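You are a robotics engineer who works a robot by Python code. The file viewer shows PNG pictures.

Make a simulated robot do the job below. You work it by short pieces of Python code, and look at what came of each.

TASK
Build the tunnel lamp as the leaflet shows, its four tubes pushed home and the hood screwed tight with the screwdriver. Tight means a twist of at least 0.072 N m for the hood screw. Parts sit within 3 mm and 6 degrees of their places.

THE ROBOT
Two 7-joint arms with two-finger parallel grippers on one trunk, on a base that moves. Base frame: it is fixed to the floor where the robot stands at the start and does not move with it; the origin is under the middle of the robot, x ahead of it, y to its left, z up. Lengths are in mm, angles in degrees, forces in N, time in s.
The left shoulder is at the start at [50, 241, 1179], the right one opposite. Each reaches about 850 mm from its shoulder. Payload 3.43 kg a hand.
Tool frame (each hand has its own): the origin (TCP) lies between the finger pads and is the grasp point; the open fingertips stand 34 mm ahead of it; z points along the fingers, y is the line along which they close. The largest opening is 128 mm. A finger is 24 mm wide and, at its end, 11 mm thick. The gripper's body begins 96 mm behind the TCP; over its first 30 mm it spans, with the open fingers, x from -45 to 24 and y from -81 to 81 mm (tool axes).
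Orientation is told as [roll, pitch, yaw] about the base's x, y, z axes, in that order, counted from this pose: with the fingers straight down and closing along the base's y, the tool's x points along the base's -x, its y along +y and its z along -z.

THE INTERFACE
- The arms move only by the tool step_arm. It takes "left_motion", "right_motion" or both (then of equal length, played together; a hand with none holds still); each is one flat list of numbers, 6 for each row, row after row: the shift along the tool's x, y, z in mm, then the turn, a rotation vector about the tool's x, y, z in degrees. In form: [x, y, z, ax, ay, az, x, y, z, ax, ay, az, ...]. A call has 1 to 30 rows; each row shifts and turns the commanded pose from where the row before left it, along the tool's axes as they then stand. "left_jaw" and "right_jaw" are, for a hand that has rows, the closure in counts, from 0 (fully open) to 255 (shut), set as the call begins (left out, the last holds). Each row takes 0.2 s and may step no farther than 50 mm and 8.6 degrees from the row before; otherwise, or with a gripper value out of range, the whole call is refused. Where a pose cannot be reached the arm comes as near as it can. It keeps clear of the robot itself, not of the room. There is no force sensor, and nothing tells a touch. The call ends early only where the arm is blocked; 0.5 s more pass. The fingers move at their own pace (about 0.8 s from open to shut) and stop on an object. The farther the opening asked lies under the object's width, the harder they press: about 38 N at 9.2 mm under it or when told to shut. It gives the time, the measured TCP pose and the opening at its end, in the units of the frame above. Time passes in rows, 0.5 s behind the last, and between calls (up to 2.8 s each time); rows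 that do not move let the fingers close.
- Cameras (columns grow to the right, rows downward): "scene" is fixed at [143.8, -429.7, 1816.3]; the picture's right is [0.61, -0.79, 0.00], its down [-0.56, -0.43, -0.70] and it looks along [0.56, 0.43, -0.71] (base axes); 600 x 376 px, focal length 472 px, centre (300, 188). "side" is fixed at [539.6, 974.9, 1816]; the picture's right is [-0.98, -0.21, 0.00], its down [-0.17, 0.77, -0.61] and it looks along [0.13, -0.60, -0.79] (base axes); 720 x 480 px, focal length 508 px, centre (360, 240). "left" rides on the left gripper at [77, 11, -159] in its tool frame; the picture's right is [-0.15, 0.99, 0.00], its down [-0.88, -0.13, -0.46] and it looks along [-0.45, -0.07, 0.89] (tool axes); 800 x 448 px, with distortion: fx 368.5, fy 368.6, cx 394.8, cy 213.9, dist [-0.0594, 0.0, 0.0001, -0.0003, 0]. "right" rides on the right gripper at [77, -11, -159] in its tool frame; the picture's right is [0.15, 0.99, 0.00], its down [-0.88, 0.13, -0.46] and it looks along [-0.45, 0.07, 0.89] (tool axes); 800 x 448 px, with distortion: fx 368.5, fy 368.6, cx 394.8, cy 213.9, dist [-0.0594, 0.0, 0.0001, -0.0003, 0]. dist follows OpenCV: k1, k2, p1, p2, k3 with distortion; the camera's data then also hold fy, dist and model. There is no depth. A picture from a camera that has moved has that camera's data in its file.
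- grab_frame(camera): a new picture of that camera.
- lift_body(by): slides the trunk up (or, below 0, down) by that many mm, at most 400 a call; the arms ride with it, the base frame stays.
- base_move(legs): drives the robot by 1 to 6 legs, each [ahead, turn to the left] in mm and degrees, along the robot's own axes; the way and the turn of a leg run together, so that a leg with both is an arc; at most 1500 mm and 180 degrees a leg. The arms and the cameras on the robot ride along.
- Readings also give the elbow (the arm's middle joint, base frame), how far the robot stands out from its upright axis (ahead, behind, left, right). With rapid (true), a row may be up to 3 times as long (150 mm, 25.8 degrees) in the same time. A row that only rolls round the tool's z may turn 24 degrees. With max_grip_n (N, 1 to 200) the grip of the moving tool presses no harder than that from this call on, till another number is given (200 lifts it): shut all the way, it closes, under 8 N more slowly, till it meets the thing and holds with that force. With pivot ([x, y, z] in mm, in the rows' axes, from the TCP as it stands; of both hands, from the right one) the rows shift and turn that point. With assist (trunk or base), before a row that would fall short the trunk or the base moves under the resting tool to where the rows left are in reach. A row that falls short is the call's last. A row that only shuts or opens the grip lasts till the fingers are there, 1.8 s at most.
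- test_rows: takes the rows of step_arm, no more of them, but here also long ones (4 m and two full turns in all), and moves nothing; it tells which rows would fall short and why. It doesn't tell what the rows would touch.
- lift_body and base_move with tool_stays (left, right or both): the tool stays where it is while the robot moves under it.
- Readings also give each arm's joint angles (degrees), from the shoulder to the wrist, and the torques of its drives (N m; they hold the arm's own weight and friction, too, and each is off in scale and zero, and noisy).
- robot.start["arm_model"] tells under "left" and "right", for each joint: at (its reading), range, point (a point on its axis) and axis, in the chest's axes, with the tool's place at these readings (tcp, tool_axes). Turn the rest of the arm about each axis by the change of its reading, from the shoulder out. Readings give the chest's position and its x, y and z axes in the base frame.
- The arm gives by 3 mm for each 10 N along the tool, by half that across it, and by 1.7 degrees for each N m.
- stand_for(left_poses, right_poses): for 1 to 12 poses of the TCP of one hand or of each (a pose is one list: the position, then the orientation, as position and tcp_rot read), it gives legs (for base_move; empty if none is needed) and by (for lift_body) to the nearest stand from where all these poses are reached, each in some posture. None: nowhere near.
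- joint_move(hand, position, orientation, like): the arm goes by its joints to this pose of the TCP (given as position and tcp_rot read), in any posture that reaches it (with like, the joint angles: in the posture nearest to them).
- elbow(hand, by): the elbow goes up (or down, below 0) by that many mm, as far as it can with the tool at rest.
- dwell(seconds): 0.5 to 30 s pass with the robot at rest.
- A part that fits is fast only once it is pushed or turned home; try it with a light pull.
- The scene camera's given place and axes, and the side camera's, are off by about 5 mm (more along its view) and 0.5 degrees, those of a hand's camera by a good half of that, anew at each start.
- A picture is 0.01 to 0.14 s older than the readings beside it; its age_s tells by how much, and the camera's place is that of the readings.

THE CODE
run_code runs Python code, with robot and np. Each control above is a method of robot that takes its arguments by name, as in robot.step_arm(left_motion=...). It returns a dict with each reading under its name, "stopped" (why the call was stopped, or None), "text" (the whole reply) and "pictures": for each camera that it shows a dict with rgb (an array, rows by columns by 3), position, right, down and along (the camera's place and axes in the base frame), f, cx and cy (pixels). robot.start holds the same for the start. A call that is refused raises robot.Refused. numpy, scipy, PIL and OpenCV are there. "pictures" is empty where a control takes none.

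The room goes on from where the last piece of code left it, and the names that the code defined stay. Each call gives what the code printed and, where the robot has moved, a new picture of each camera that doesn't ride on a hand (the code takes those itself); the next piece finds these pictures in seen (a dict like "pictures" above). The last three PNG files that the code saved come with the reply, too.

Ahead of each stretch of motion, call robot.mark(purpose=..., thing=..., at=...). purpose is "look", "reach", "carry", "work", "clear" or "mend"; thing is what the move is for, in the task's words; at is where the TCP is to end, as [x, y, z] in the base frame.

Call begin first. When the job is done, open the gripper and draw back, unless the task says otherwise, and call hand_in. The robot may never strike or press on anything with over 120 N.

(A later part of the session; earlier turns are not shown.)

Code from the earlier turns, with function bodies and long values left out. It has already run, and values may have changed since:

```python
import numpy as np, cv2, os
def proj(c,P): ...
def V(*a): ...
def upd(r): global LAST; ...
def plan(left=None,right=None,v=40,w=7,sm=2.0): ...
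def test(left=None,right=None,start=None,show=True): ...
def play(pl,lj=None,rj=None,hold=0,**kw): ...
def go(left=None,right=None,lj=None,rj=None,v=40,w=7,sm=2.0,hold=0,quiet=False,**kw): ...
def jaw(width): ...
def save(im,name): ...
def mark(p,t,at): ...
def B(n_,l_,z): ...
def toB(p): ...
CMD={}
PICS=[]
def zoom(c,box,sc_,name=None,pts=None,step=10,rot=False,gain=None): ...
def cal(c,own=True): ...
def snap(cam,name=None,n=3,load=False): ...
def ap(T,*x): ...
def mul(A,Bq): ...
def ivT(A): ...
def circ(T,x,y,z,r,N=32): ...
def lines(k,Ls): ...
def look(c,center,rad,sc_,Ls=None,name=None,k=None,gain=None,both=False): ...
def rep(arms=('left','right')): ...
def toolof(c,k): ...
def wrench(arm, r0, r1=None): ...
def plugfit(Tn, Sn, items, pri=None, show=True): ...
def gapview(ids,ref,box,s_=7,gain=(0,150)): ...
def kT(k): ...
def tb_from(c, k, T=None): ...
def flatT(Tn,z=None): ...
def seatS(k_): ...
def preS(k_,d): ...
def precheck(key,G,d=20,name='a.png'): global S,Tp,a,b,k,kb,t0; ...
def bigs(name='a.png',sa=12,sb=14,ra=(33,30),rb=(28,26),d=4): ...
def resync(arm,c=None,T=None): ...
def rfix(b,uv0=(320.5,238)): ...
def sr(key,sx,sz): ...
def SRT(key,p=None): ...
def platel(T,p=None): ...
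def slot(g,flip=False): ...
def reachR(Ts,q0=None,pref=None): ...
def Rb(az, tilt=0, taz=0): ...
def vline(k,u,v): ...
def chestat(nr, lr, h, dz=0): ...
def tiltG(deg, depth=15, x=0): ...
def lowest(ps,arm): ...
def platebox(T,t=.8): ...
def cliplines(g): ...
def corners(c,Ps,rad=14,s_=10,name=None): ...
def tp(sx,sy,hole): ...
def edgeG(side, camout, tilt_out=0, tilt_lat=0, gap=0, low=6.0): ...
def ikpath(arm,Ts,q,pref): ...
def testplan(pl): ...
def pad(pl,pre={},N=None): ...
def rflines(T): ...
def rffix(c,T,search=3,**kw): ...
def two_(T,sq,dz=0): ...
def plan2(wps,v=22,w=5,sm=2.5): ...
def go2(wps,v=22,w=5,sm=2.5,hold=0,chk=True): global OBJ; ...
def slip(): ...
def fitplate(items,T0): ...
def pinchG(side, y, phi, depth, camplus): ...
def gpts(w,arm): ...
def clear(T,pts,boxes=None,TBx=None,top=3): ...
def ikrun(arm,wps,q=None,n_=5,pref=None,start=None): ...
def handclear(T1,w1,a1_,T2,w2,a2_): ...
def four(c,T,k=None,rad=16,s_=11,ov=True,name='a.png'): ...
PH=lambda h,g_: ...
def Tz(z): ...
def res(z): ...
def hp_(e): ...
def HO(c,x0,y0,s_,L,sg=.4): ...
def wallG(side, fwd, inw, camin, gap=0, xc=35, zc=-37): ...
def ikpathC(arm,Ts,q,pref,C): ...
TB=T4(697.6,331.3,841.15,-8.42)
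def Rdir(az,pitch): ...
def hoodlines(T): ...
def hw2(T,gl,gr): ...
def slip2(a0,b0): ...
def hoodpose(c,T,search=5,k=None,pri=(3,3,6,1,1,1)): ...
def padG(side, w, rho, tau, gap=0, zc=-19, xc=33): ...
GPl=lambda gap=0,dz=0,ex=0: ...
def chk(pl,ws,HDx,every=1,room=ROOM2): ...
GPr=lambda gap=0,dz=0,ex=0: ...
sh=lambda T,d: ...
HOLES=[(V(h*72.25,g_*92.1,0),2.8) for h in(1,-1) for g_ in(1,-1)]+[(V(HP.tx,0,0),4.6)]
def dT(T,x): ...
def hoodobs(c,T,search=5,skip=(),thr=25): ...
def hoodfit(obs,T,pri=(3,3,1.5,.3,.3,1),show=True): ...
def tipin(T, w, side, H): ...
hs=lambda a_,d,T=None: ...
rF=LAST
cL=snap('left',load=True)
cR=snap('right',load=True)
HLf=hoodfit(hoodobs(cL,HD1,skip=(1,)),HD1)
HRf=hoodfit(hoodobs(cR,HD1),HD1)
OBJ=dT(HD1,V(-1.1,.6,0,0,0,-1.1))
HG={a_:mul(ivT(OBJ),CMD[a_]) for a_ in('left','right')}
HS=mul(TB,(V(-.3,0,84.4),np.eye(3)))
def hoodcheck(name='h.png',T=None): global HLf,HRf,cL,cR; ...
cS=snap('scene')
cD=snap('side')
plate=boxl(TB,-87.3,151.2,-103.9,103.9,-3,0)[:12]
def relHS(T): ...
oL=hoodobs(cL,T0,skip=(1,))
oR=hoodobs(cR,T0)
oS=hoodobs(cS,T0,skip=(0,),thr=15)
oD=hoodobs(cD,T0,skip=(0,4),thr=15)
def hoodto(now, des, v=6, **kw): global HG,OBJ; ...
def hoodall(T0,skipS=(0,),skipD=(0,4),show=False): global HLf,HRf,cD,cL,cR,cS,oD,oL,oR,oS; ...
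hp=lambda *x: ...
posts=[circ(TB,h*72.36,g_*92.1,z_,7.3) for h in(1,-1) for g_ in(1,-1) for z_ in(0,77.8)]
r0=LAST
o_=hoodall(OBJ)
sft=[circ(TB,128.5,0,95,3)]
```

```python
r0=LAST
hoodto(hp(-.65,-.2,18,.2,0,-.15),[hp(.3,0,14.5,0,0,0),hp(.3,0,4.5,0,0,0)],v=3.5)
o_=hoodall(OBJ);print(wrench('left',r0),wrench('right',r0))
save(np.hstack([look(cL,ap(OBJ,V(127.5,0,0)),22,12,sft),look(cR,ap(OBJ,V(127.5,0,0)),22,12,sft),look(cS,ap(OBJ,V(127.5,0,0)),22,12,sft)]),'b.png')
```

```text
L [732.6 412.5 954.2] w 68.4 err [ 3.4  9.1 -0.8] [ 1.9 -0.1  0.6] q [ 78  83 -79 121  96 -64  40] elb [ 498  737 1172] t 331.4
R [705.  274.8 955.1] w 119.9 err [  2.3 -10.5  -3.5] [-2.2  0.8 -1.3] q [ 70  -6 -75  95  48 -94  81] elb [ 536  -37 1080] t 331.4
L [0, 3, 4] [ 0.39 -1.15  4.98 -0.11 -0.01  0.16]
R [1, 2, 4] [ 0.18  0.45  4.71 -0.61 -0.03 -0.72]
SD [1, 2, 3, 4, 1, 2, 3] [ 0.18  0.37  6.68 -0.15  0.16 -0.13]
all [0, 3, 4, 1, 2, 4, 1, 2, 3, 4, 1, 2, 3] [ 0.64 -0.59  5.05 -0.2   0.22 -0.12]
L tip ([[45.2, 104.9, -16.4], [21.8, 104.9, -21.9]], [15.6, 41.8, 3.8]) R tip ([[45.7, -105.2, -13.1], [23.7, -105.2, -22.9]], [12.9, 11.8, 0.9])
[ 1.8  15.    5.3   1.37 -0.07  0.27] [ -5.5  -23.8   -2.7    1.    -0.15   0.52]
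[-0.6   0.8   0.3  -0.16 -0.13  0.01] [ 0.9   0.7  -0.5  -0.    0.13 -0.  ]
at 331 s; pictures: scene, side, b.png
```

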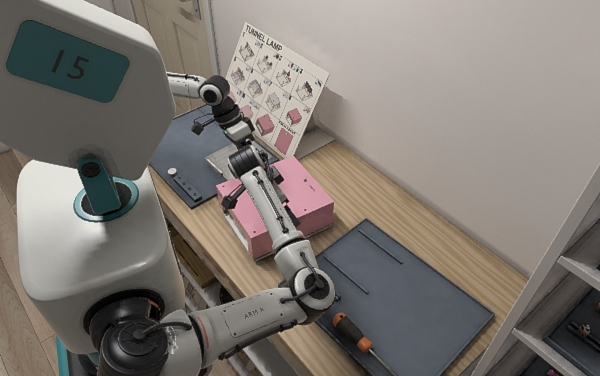

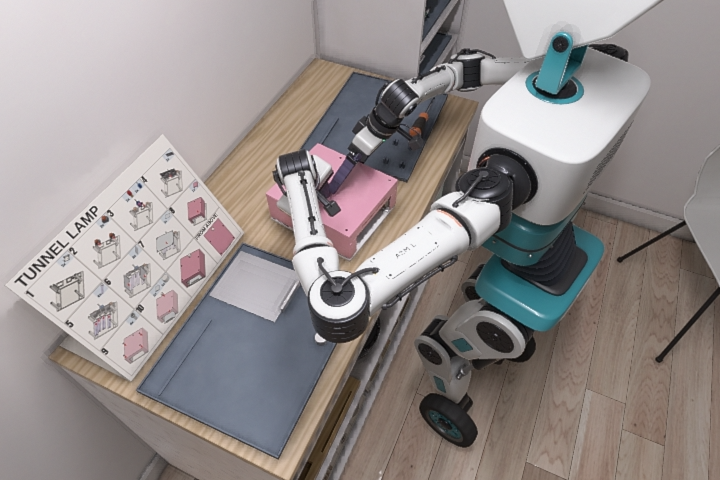

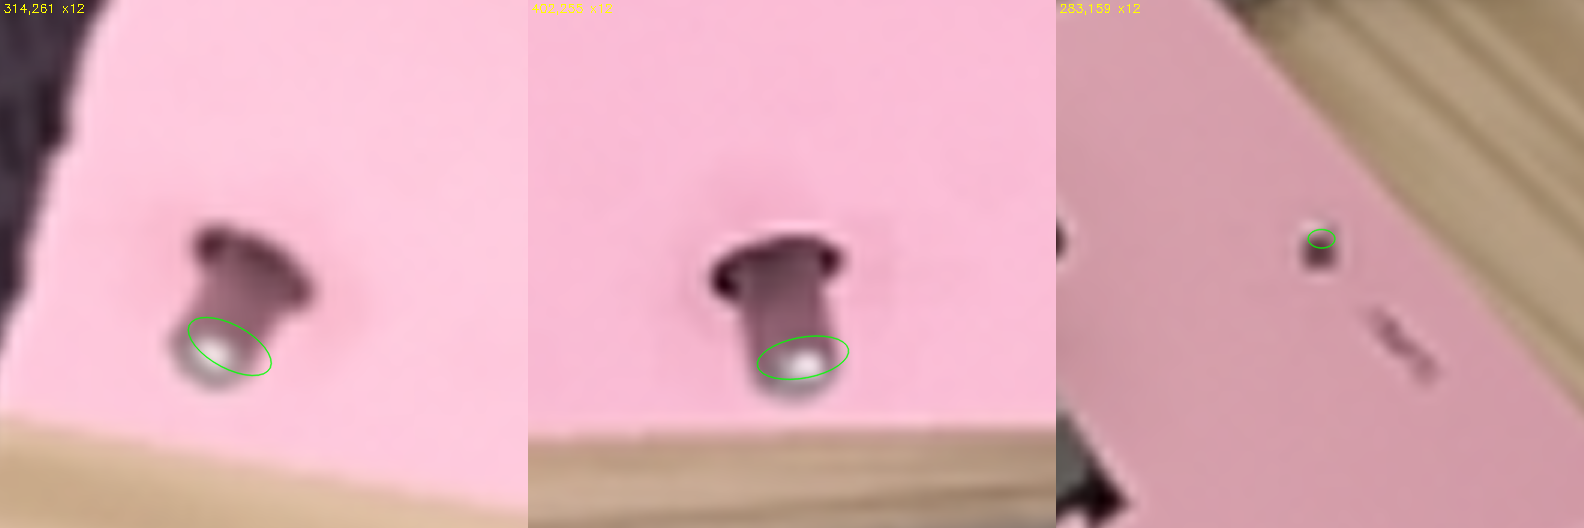

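```python
r0=LAST
hoodto(hp(.3,-.1,5.2,-.1,0.1,-.12),[hp(.2,0,-2.8,0,0,0)],v=3)
o_=hoodall(hp(.2,0,0,0,0,0));print(wrench('left',r0),wrench('right',r0))
def holeviews(T,rad=12,sc=16):
    return np.hstack([look(c_,ap(T,HOLES[i][0]),rad,sc,[]) for c_,i in((cL,0),(cL,3),(cR,1),(cR,2))])
save(holeviews(o_['all']),'b.png')
save(np.hstack([zoom(cL,(380,0,560,230),3.5),zoom(cS,(200,130,360,275),805/145)[:805]]),'a.png')
```

```text
L [733.5 413.4 950.9] w 68.1 err [4.7 9.8 3.7] [ 2.2 -0.3  0.7] q [ 77  83 -79 121  95 -64  40] elb [ 497  738 1168] t 332.5
R [703.7 276.3 950.3] w 119.9 err [ 1.  -9.1 -0.3] [-2.2  0.5 -1.5] q [ 70  -6 -75  95  47 -93  81] elb [ 534  -35 1078] t 332.5
L [0, 3, 4] [ 0.71 -0.03  0.61  0.29 -0.28  0.3 ]
R [1, 2, 4] [-0.04  1.22  0.52 -0.35 -0.38 -0.77]
SD [1, 2, 3, 4, 1, 2, 3] [0.79 0.41 2.07 0.09 0.22 0.08]
all [0, 3, 4, 1, 2, 4, 1, 2, 3, 4, 1, 2, 3] [ 0.9   0.07  0.65  0.32 -0.05  0.12]
L tip ([[45.3, 104.8, -16.6], [21.9, 104.8, -22.1]], [15.8, 42.1, 3.6]) R tip ([[45.7, -105.1, -13.3], [23.7, -105.1, -23.1]], [13.0, 12.0, 0.4])
[ 2.6  17.   11.    1.19 -0.06  0.12] [ -7.2  -27.6    5.9    1.22  -0.17   0.7 ]
[ 0.8   2.2   5.7  -0.21  0.02 -0.17] [-1.5  -3.8   8.5   0.21  0.    0.17]
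at 333 s; pictures: scene, side, b.png, a.png
```

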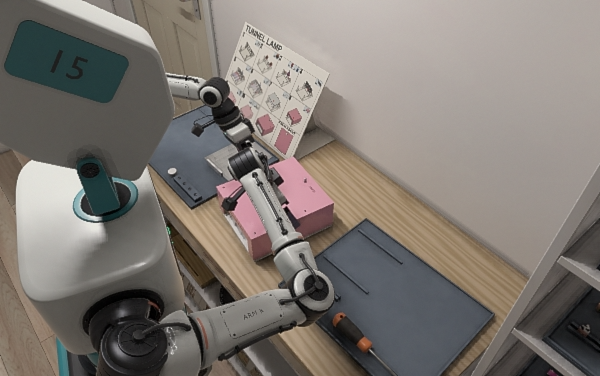

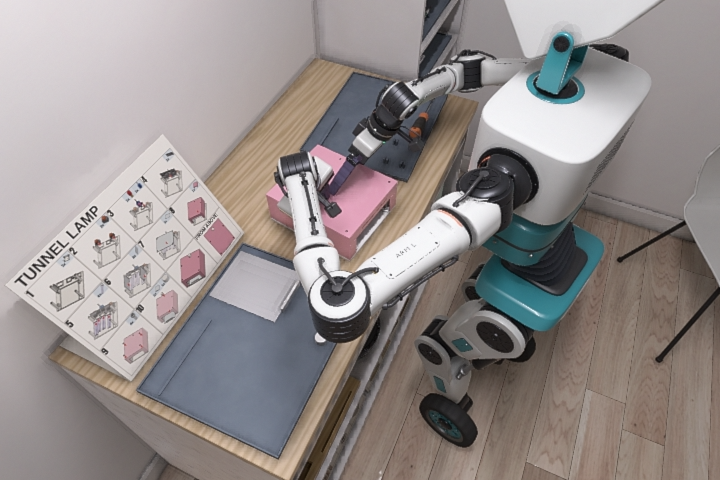

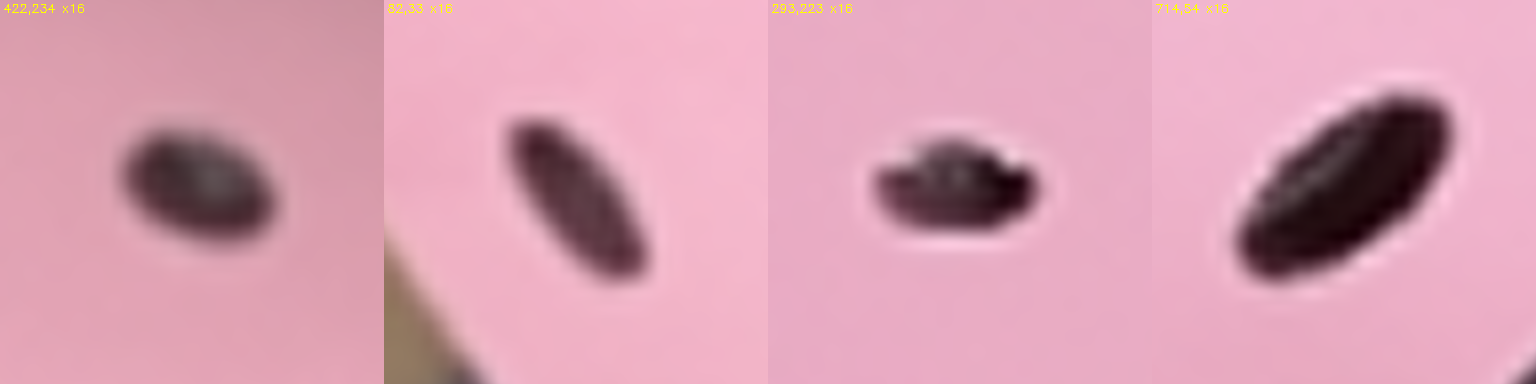

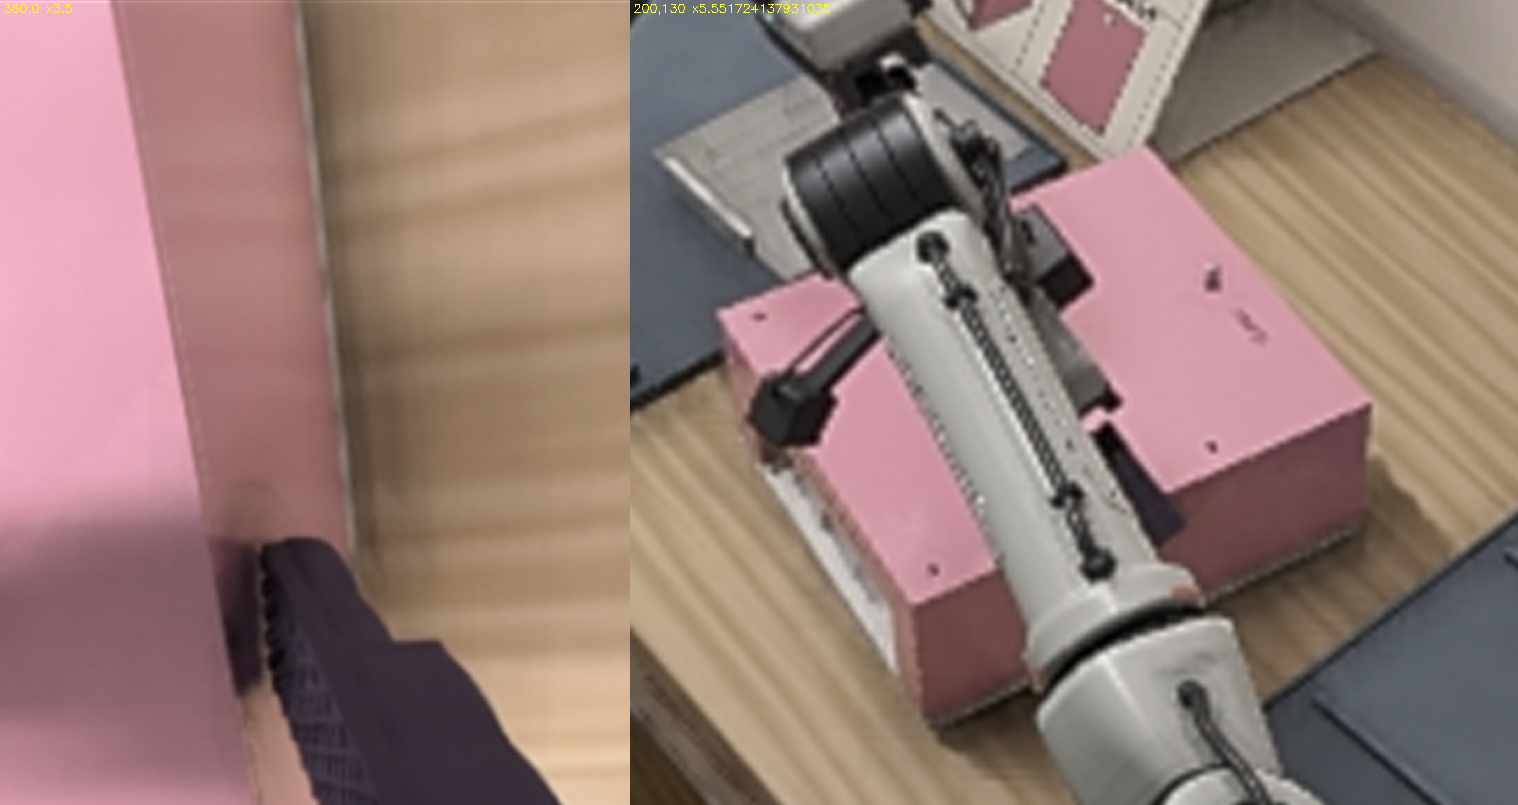

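```python
eyT=TB[1][:,1]
La=sh(CMD['left'],eyT*17+V(0,0,1.5));Ra=sh(CMD['right'],-eyT*17+V(0,0,1.5))
Lb=sh(La,eyT*6+V(0,0,42));Rb_=sh(Ra,-eyT*6+V(0,0,42))
mark('clear','hood',Lb[0])
go(left=[(La[0],La[1],6),Lb],right=[(Ra[0],Ra[1],6),Rb_],v=18,sm=2)
rF=LAST
cL=snap('left');cR=snap('right');cS=snap('scene');cD=snap('side')
T0=hp(.6,0.2,.5,0,0,0)
oL=hoodobs(cL,T0,skip=(4,));oR=hoodobs(cR,T0,skip=(4,));oS=hoodobs(cS,T0,skip=(0,4),thr=35);oD=hoodobs(cD,T0,skip=(0,4),thr=35)
for nm,o in(('L',oL),('R',oR),('SD',oS+oD),('all',oL+oR+oS+oD)):
    print(nm,end=' ');T=hoodfit(o,T0,pri=(3,3,1,.05,.05,1));print('    ->',relHS(T))
save(np.vstack([cL['rgb'],cR['rgb']]),'h.png')
for a_ in('left','right'): print([ (j['range']) for j in robot.start['arm_model'][a_]['joints']] if 'joints' in robot.start['arm_model'][a_] else robot.start['arm_model'][a_])
```

```text
L [733.5 428.3 990.8] w 66.1 err [1.3 2.  0.1] [ 0.1 -0.1  0. ] q [ 80  86 -75 120 103 -69  35] elb [ 484  744 1176] t 334.4
R [699.7 263.5 993.4] w 117.8 err [ 0.4  0.8 -0.7] [-0.1  0.2 -0.1] q [ 73  -3 -71  99  52 -95  81] elb [ 537  -57 1094] t 334.4
L dx [-0.62 -0.38 -0.16  0.   -0.   -0.12] res [(0, 74, [0.0, 0.0]), (3, 105, [-0.0, 0.0])]
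    -> [-0.02 -0.18  0.34  0.   -0.   -0.12]
R dx [-0.71  1.31  0.88  0.    0.   -0.27] res [(1, 115, [0.0, -0.0]), (2, 129, [-0.0, -0.0])]
    -> [-0.11  1.51  1.38  0.    0.   -0.27]
SD dx [-0.09  0.66  0.89 -0.    0.    0.2 ] res [(1, 50, [0.1, 0.1]), (3, 35, [-0.0, 0.1]), (2, 59, [0.0, 0.1]), (3, 51, [-0.1, 0.0])]
    -> [ 0.51  0.86  1.39 -0.    0.    0.2 ]
all dx [-0.78  0.77  0.95  0.04  0.03 -0.11] res [(0, 74, [1.1, 1.0]), (3, 105, [-0.5, 0.1]), (1, 115, [-0.5, 0.1]), (2, 129, [-0.3, -0.7]), (1, 50, [-0.2, 0.3]), (3, 35, [-0.5, 0.1]), (2, 59, [-0.0, 0.3]), (3, 51, [0.3, 0.3])]
    -> [-0.18  0.97  1.45  0.04  0.03 -0.11]
{'at': [109.43, 4.38, 68.68, 98.48, 67.2, 105.5, 70.35], 'range': [[-66.0, 170.0], [-23.0, 147.0], [-147.0, 147.0], [2.0, 144.0], [-164.0, 164.0], [-115.0, 115.0], [-172.0, 172.0]], 'point': [[50.0, 176.8, 0.0], [50.0, 241.2, 0.0], [137.4, 248.3, 30.9], [337.7, 283.4, 109.2], [324.6, 374.8, 142.3], [258.4, 559.9, 196.8], [258.5, 559.9, 141.8]], 'axis': [[0.0, -1.0, 0.0], [-0.3327, 0.0, 0.943], [-0.9403, -0.0764, -0.3317], [-0.2837, -0.3626, 0.8877], [0.3247, -0.9074, -0.2668], [-0.9417, -0.3365, -0.0018], [-0.0019, -0.0001, 1.0]], 'slides': [False, False, False, False, False, False, False], 'tcp': [258.8, 559.9, -39.2], 'tool_axes': [[-1.0, -0.0002, -0.0019], [-0.0002, 1.0, 0.0001], [0.0019, 0.0001, -1.0]]}
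{'at': [110.24, 13.61, -67.24, 104.36, -62.53, 109.93, -80.27], 'range': [[-66.0, 170.0], [-23.0, 147.0], [-147.0, 147.0], [2.0, 144.0], [-164.0, 164.0], [-115.0, 115.0], [-172.0, 172.0]], 'point': [[50.0, -176.7, 0.0], [50.0, -241.1, 0.0], [134.8, -263.0, 31.3], [334.1, -296.2, 113.0], [336.9, -207.3, 154.4], [304.5, -18.3, 224.0], [304.6, -18.3, 169.0]], 'axis': [[0.0, -1.0, 0.0], [0.3459, 0.0, -0.9383], [0.9119, -0.2352, 0.3362], [-0.4043, -0.376, 0.8337], [-0.1586, 0.9266, 0.341], [-0.9857, -0.1684, -0.0007], [0.0007, 0.0002, -1.0]], 'slides': [False, False, False, False, False, False, False], 'tcp': [304.7, -18.2, -12.0], 'tool_axes': [[-1.0, 0.0007, -0.0007], [0.0007, 1.0, 0.0002], [0.0007, 0.0002, -1.0]]}
at 334 s; pictures: scene, side, h.png
```

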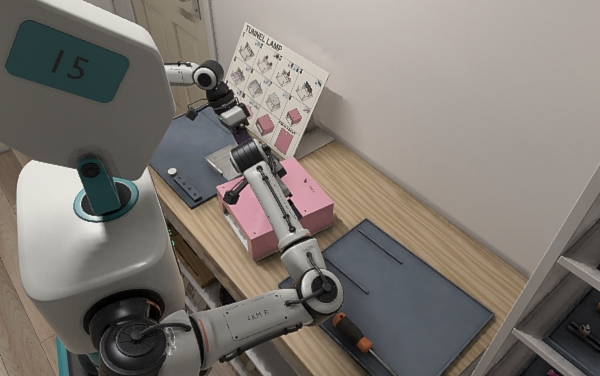

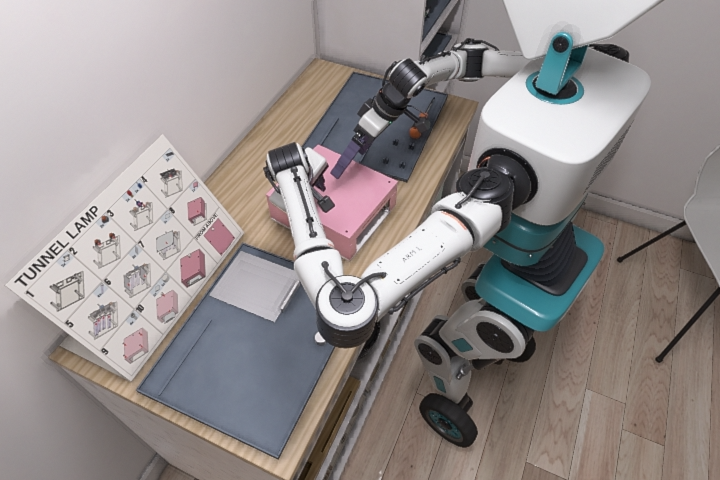

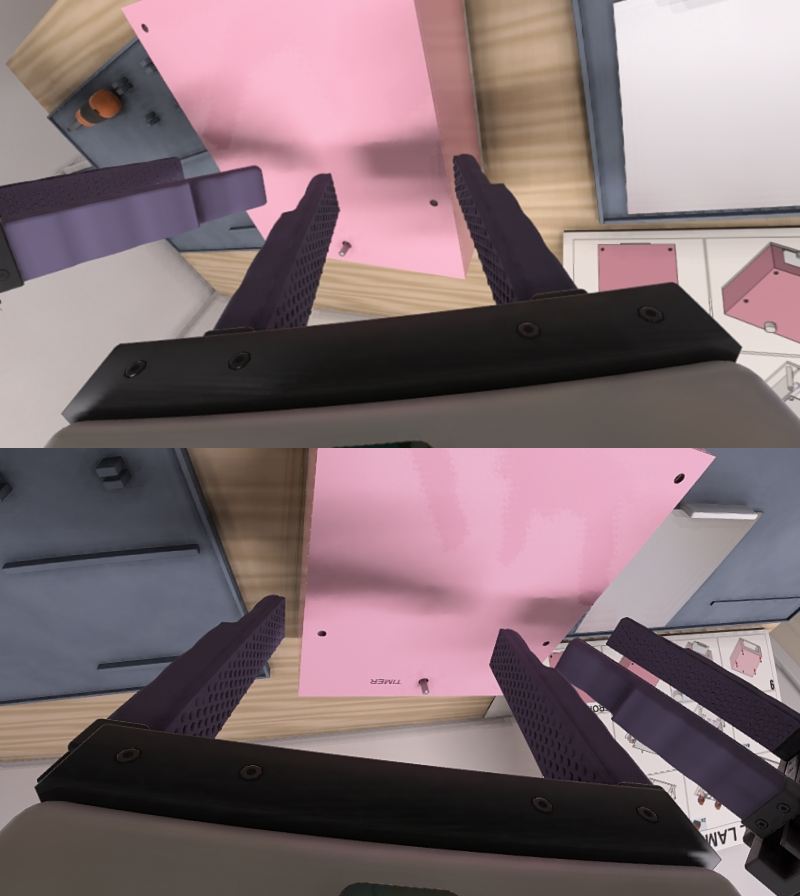

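```python
SCR=[B(595.5,527.2,854.65),B(594.8,557.1,854.65),B(594.0,586.9,854.65),B(593.4,617.0,854.65)]
def best(P,n_=6):
    out=[]
    for i,c_ in enumerate(PICS):
        if c_['rgb'].shape[1]!=800: continue
        d=P-V(*c_['position']);z=d@V(*c_['along'])
        if z<30: continue
        uv=proj(c_,P)[0]
        if 10<uv[0]<790 and 10<uv[1]<300 and np.linalg.norm(d)/z<1.7: out.append((round(z),i,uv.round().tolist(),round(float(np.degrees(np.arcsin(-d[2]/np.linalg.norm(d)))))))
    return sorted(out)[:n_]
bb=best(SCR[1],8);print(bb)
ims=[look(PICS[i],SCR[1],70,4,[]) for _,i,_,_ in bb[:6]]
save(np.vstack([np.hstack(ims[:3]),np.hstack(ims[3:6])]),'a.png')
```

```text
[(189, 19, [259.0, 79.0], 70), (189, 20, [258.0, 79.0], 69), (209, 30, [324.0, 163.0], 68), (219, 62, [745.0, 140.0], 43), (224, 38, [176.0, 214.0], 50), (224, 39, [177.0, 213.0], 50), (233, 9, [311.0, 84.0], 76), (248, 36, [198.0, 194.0], 53)]
at 334 s; pictures: a.png
```

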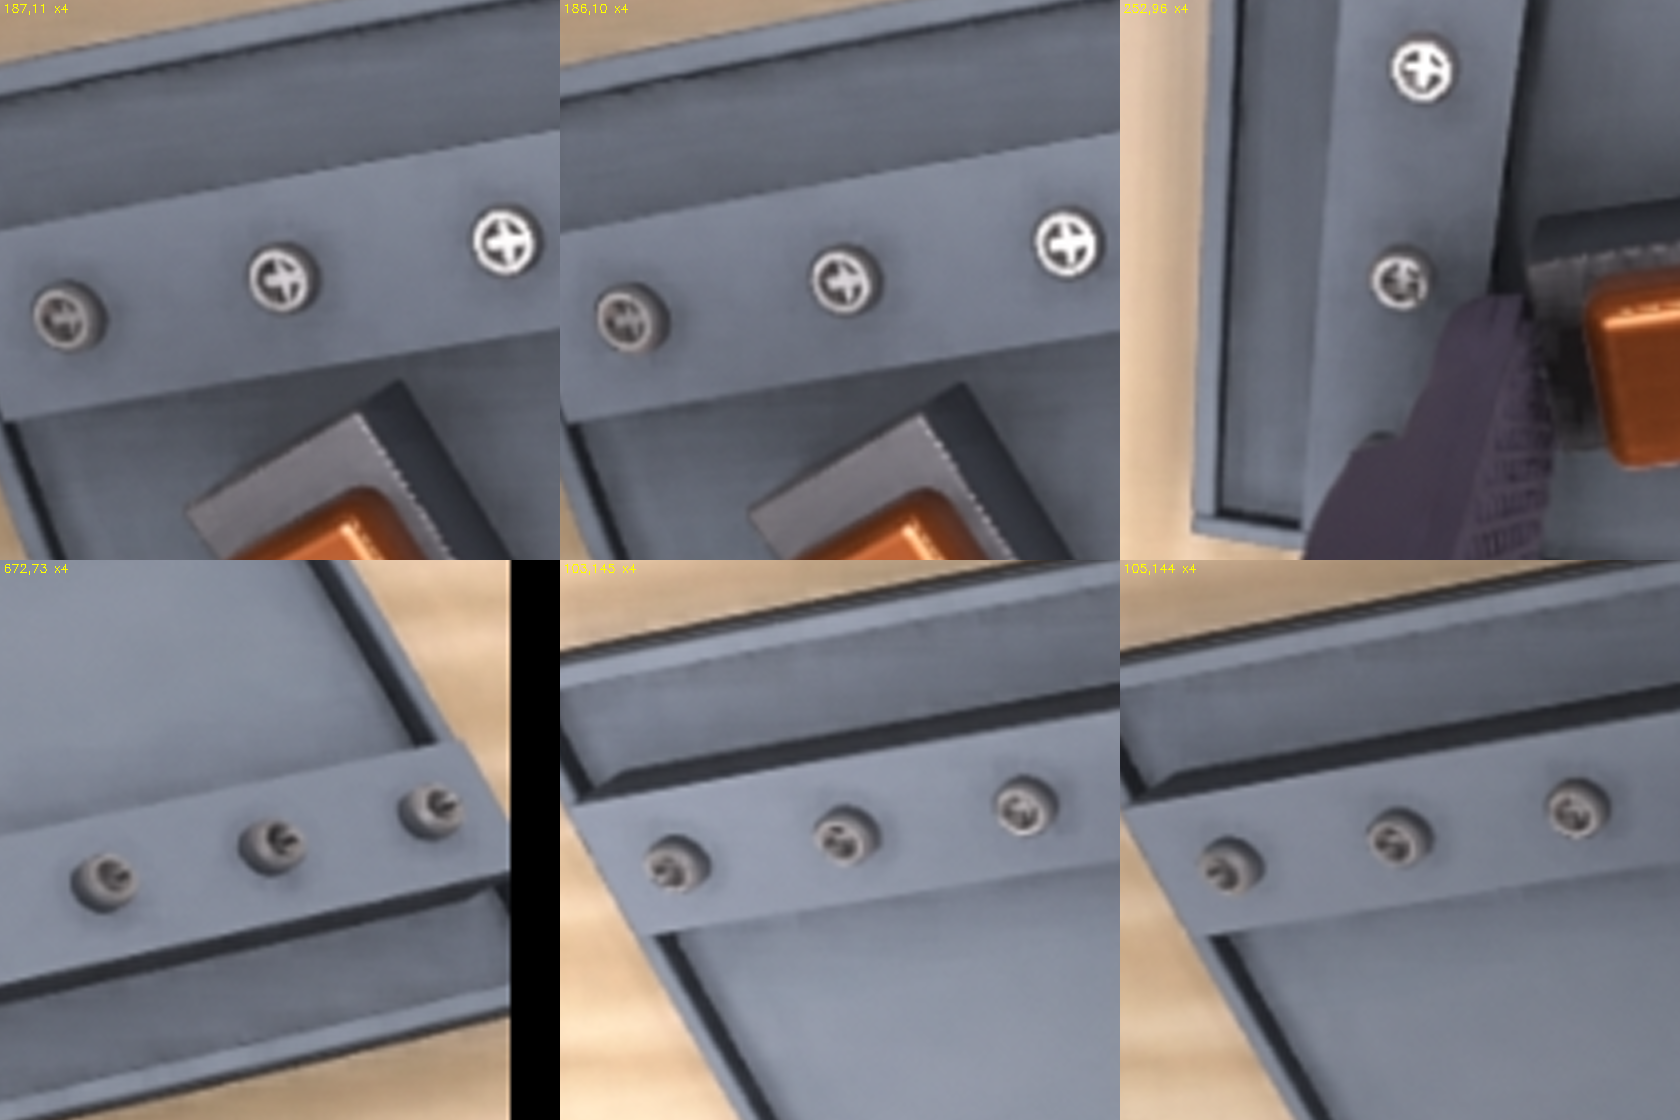

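```python
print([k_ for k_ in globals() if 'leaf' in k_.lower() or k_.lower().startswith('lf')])
import glob,os
print(sorted(glob.glob('*.png'),key=os.path.getmtime)[:200])
bt=best(B(654.7,-205,846),6);print(bt)
ims=[look(PICS[i],B(654.7,-200,846),35,8,[]) for _,i,_,_ in bt[:6]]
save(np.vstack([np.hstack(ims[:3]),np.hstack(ims[3:6])]),'a.png')
print(best(B(930,600,900),8))
```

```text
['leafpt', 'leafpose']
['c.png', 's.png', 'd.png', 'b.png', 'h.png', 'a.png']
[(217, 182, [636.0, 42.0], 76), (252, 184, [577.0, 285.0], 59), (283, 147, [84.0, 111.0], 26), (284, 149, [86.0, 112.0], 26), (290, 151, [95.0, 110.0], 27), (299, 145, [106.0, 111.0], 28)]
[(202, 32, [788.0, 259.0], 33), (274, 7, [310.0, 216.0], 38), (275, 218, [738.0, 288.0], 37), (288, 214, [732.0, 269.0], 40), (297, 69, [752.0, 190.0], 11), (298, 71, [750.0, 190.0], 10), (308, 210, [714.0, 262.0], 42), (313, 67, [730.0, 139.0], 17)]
at 334 s; pictures: a.png
```

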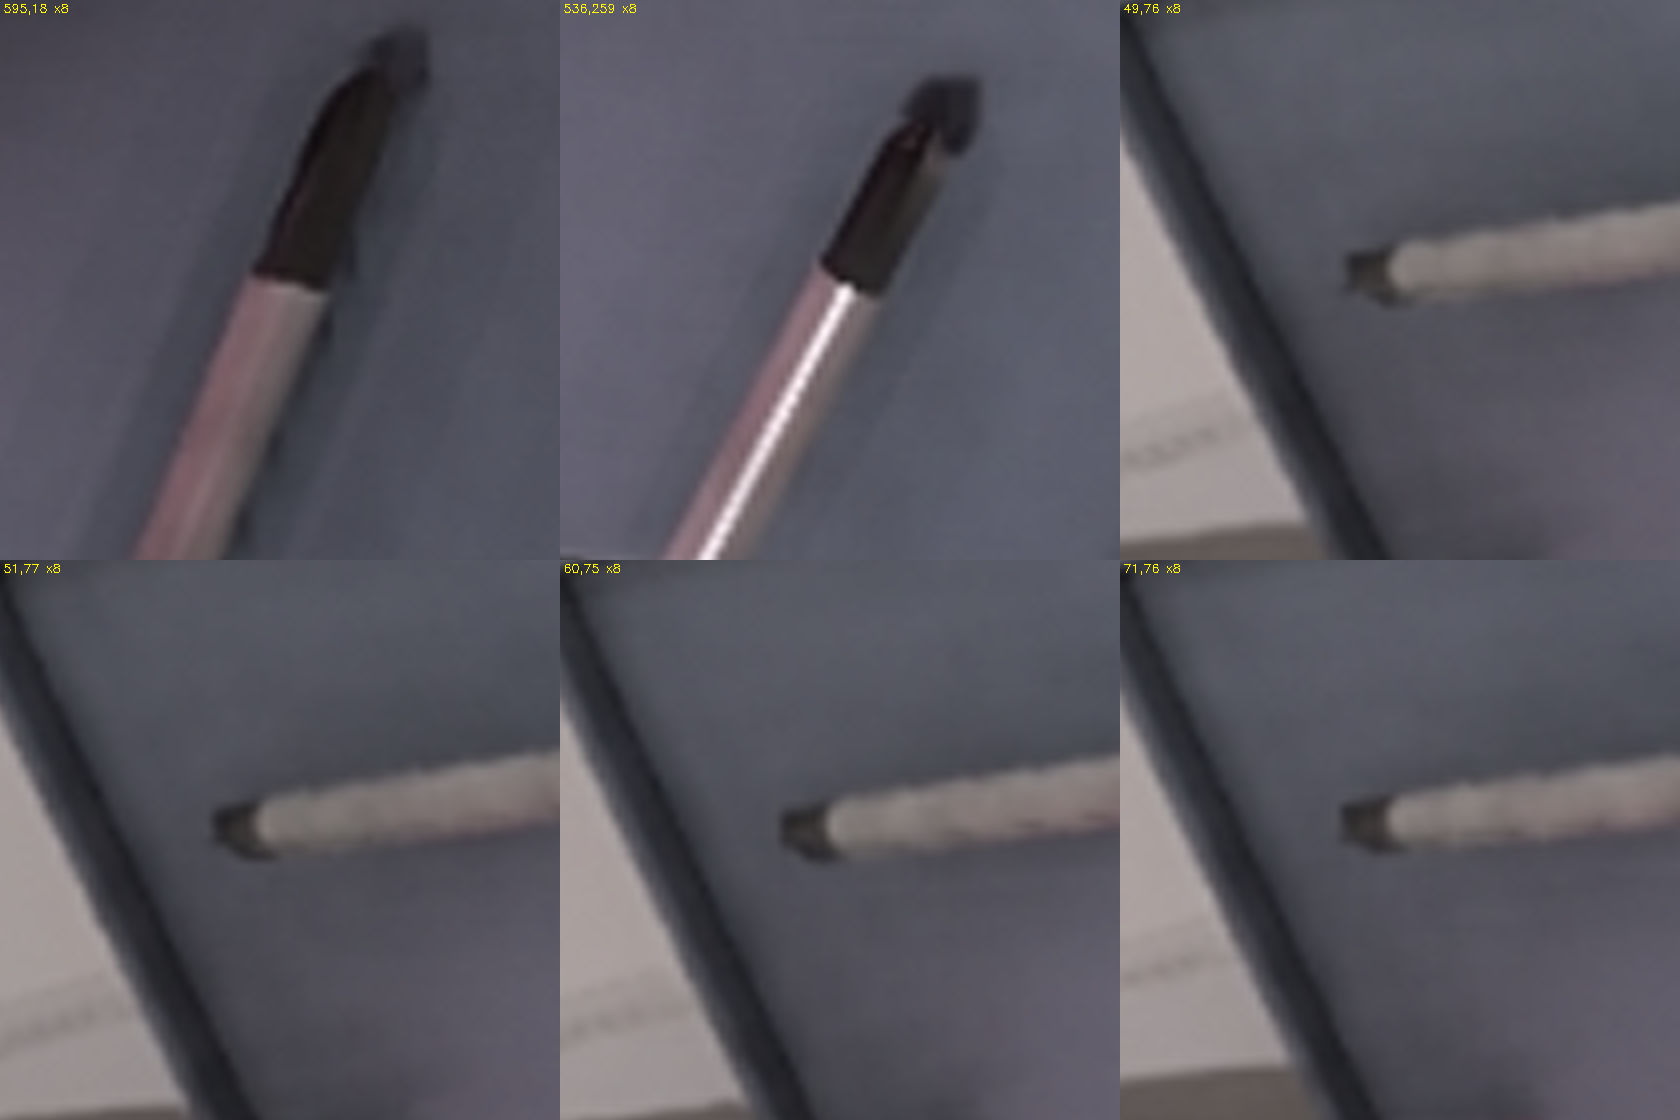

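```python
bl=best(B(925,830,870),6);print(bl)
save(np.vstack([zoom(PICS[i],(0,0,800,448),1.5) for i in(7,bl[0][1])]),'a.png')
```

```text
[(274, 7, [607.0, 141.0], 39), (355, 23, [787.0, 181.0], 38), (456, 21, [536.0, 290.0], 47), (471, 231, [773.0, 238.0], 15), (474, 227, [771.0, 237.0], 16), (486, 223, [761.0, 227.0], 17)]
at 334 s; pictures: a.png
```

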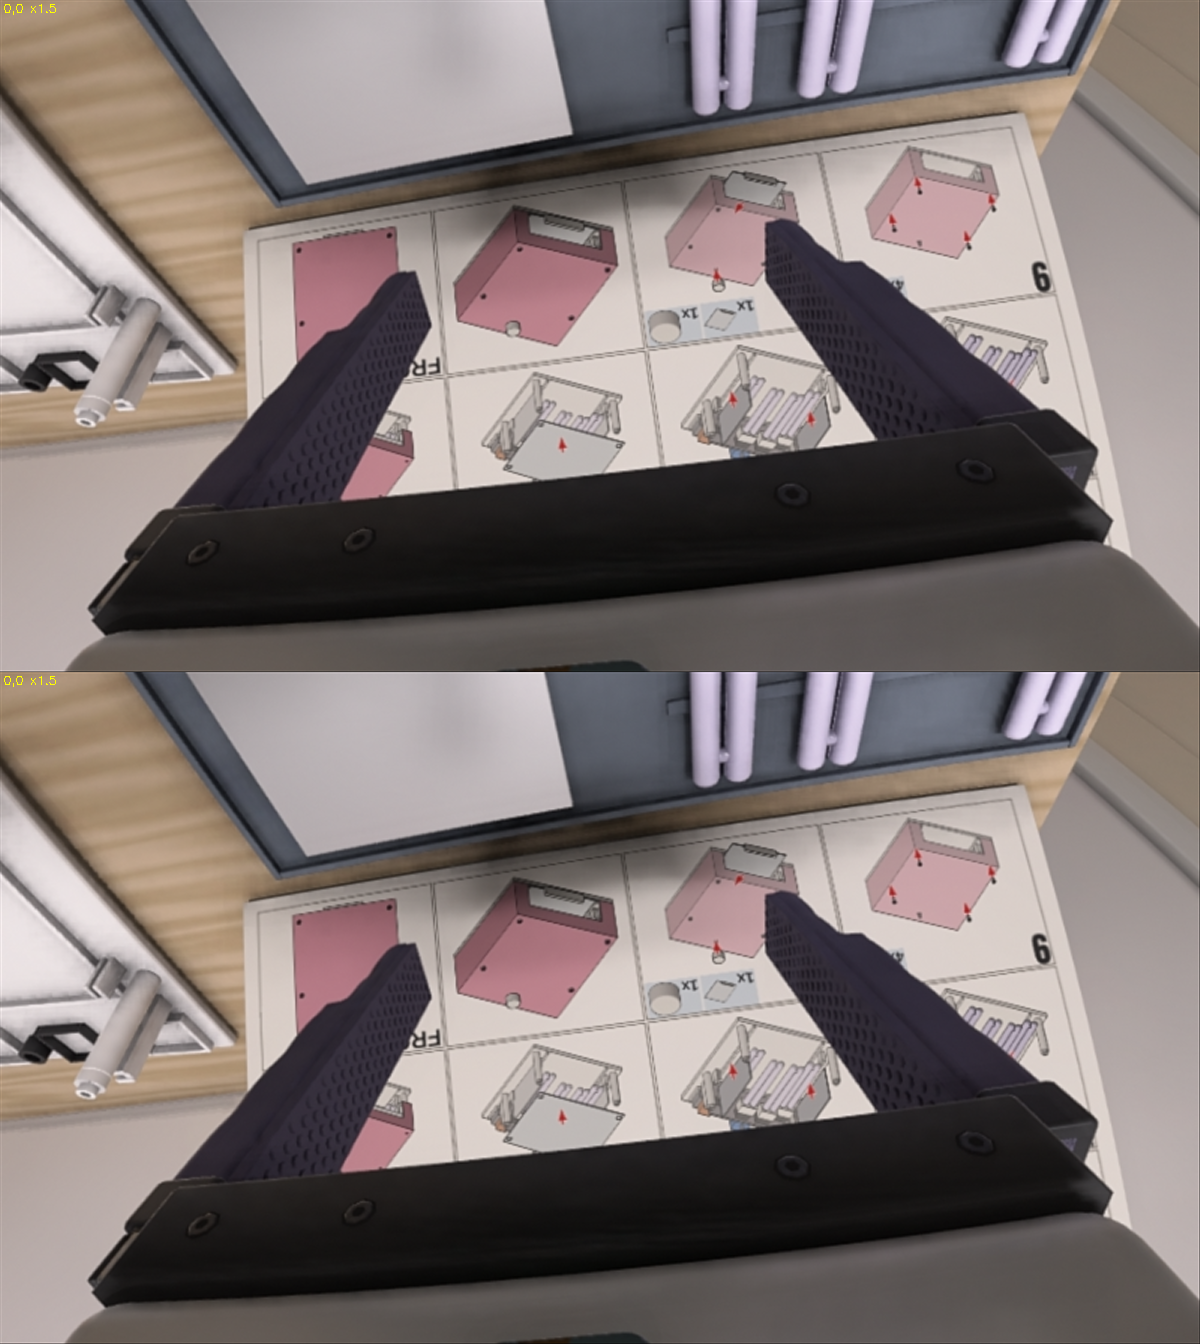

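```python
HO=hp(.2,.4,.7,0,0,0)     # hood as it stands
HH=[ap(HO,P) for P,_ in HOLES[:4]]  # RL,RR,FL,FR
print([toB(p).round(1) for p in HH])
Rs=Rb(180)
q=V(*LAST['left_joint angles'])
print('left screws')
q1=ikrun('left',[(SCR[0]+V(0,0,130),Rs),(SCR[0]+V(0,0,31),Rs)],n_=4)
ikrun('left',[(SCR[3]+V(0,0,31),Rs)],q=q1,start=(SCR[0]+V(0,0,31),Rs),n_=2)
for p in HH: ikrun('left',[(SCR[0]+V(0,0,150),Rs),(p+V(0,0,42),Rs),(p+V(0,0,170),Rs)],q=q1,start=(SCR[0]+V(0,0,31),Rs),n_=3)
test(left=[(SCR[0]+V(0,0,130),Rs),(SCR[0]+V(0,0,31),Rs),(SCR[3]+V(0,0,31),Rs),(SCR[3]+V(0,0,150),Rs)]+[(p+V(0,0,z_),Rs) for z_ in(42,170) for p in HH])
print('right driver')
Rd=Rb(-90);ikrun('right',[(B(660,100,1000),Rb(-130)),(B(648.5,-98,960),Rd),(B(648.5,-98,872),Rd)],n_=4)
test(right=[(B(660,100,1000),Rb(-130)),(B(648.5,-98,960),Rd),(B(648.5,-98,872),Rd)])
```

```text
[array([782.5, 412.2, 926.2]), array([755.5, 230. , 926.2]), array([639.6, 433.4, 926.2]), array([612.6, 251.2, 926.2])]
left screws
   [732. 426. 991.] [ 80  86 -75 120 103 -69  36] miss 0 elbow [ 486.  744. 1175.]
   [671. 472. 988.] [ 82  93 -74 130 100 -81  46] miss 0 elbow [ 452.  756. 1183.]
   [596. 527. 963.] [ 80 101 -75 141  95 -92  56] miss 0 elbow [ 411.  764. 1190.]
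   [596. 527. 886.] [ 71  99 -87 140  80 -78  57] miss 0 elbow [ 421.  763. 1188.]
   [596. 527. 886.] [ 71  99 -87 140  80 -78  57] miss 0 elbow [ 421.  763. 1188.]
   [593. 617. 886.] [ 70 113 -88 132  84 -73  35] miss 0 elbow [ 348.  765. 1213.]
   [596. 527. 886.] [ 71  99 -87 140  80 -78  57] miss 0 elbow [ 421.  763. 1188.]
   [693. 467. 986.] [  81   76  -72  122   94 -100   62] miss 0 elbow [ 535.  718. 1170.]
   [ 783.  412. 1096.] [  97   53  -71   94   96 -114   58] miss 0 elbow [ 620.  633. 1208.]
   [596. 527. 886.] [ 71  99 -87 140  80 -78  57] miss 0 elbow [ 421.  763. 1188.]
   [687. 358. 984.] [  83   55  -73  120   92 -101   80] miss 0 elbow [ 614.  643. 1160.]
   [ 756.  230. 1096.] [  97   25  -71   85   95 -112   76] miss 0 elbow [ 671.  495. 1219.]
   [596. 527. 886.] [ 71  99 -87 140  80 -78  57] miss 0 elbow [ 421.  763. 1188.]
   [611. 493. 992.] [ 82  90 -70 139  99 -98  64] miss 0 elbow [ 464.  752. 1182.]
   [ 640.  433. 1096.] [  97   68  -65  125  112 -114   78] miss 0 elbow [ 565.  694. 1203.]
   [596. 527. 886.] [ 71  99 -87 140  80 -78  57] miss 0 elbow [ 421.  763. 1188.]
   [604. 385. 986.] [  83   64  -72  139   97 -100   90] miss 0 elbow [ 582.  679. 1166.]
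   [ 613.  251. 1096.] [  97   31  -67  116  108 -111  105] miss 0 elbow [ 666.  525. 1221.]
left hand would fall short: row 8, 9, 12 (row 8: the arm would meet the other arm; short by 46.0 mm and 0.0 degrees; the last pose is in reach with the trunk moved by -200.0 mm; with assist the robot looks for a place from which the rows are in reach)
right driver
   [699. 263. 994.] [ 73  -2 -71 100  52 -95  81] miss 0 elbow [ 536.  -56. 1095.]
   [673. 153. 998.] [  78   11  -67   98   77 -103   35] miss 0 elbow [ 523. -126. 1123.]
   [656.  30. 986.] [  79   26  -68  101   83 -108   -8] miss 0 elbow [ 482. -198. 1130.]
   [649. -98. 872.] [ 67  45 -72 100  74 -94 -53] miss 0 elbow [ 397. -263. 1092.]
every row is in reach
at 334 s; pictures: scene, side
```

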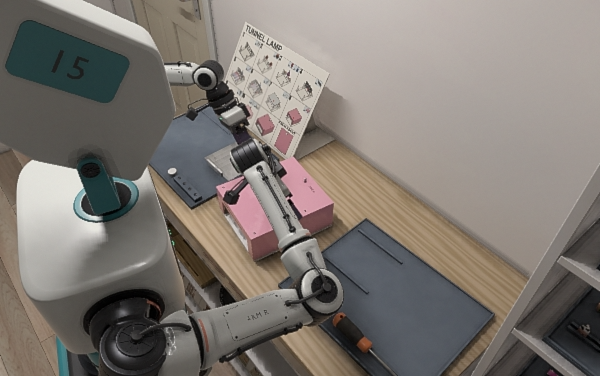

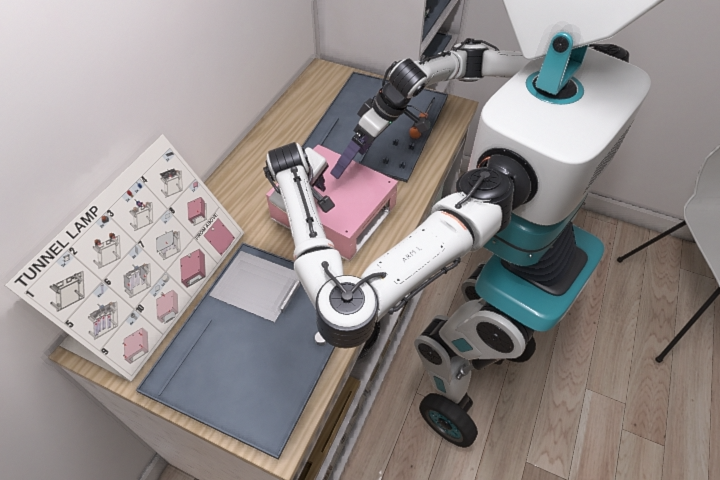

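```python
Rd=Rb(-87.3)
Lw=[(B(660,495,992),Rb(178,8,-60)),(SCR[0]+V(0,0,75),Rs),(SCR[0]+V(0,0,34+14),Rs)]
Rw=[(B(665,130,1005),Rb(-140,8,30)),(B(648.5,-90,975),Rd),(B(648.5,-98,940),Rd)]
pl=plan(left=Lw,right=Rw,v=34,w=7)
chk(pl,{'left':40,'right':118},HO,every=3);testplan(pl)
mark('reach','hood screw',Lw[-1][0])
play(pl,lj=jaw(17),rj=jaw(58),max_grip_n=6);rep()
cL=snap('left');cR=snap('right')
save(np.vstack([zoom(cL,(0,0,800,448),1.4),zoom(cR,(0,0,800,448),1.4)]),'h.png')
look(cL,SCR[0],60,8,[circ((p,np.eye(3)),0,0,0,4.25) for p in SCR],'a.png')
```

```text
0 l [730 429 991] room (110.0, 'bench', [12, 31, 34]) hood 21.6 | r [698 258 994] room (107.7, 'tray', [12, -70, 34]) hood 26.5 | hands 54
 3 l [703 454 991] room (112.5, 'bench', [12, 31, 34]) hood 35.6 | r [685 207 999] room (111.0, 'holders', [12, -70, 34]) hood 42.2 | hands 127
 6 l [674 481 992] room (116.2, 'bench', [12, 31, 34]) hood 36.7 | r [ 671  151 1003] room (116.0, 'holders', [12, -59, 34]) hood 47.7 | hands 207
 9 l [645 502 978] room (104.9, 'bench', [12, 31, 34]) hood 29.0 | r [661  78 998] room (107.7, 'driver', [12, -59, 34]) hood 110.8 | hands 292
12 l [616 517 950] room (78.6, 'bench', [12, 31, 34]) hood 31.9 | r [655  -7 986] room (83.8, 'driver', [12, 59, 34]) hood 214.1 | hands 399
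15 l [596 527 917] room (47.5, 'bench', [12, 31, 34]) hood 43.0 | r [649 -86 966] room (70.2, 'driver', [12, 59, 34]) hood 291.8 | hands 499
every row is in reach
L [594.9 528.2 902.2] w 19.0 err [-0.6  1.  -0.4] [-0.   0.1 -0. ] q [ 77 100 -88 140  83 -81  56] elb [ 414  763 1188] t 338.6
R [647.5 -99.8 938.8] w 59.3 err [-1.  -1.8 -1.2] [-0.1  0.3 -0.4] q [ 78  46 -75 101  83 -98 -54] elb [ 406 -270 1138] t 338.6
at 339 s; pictures: scene, side, h.png, a.png
```

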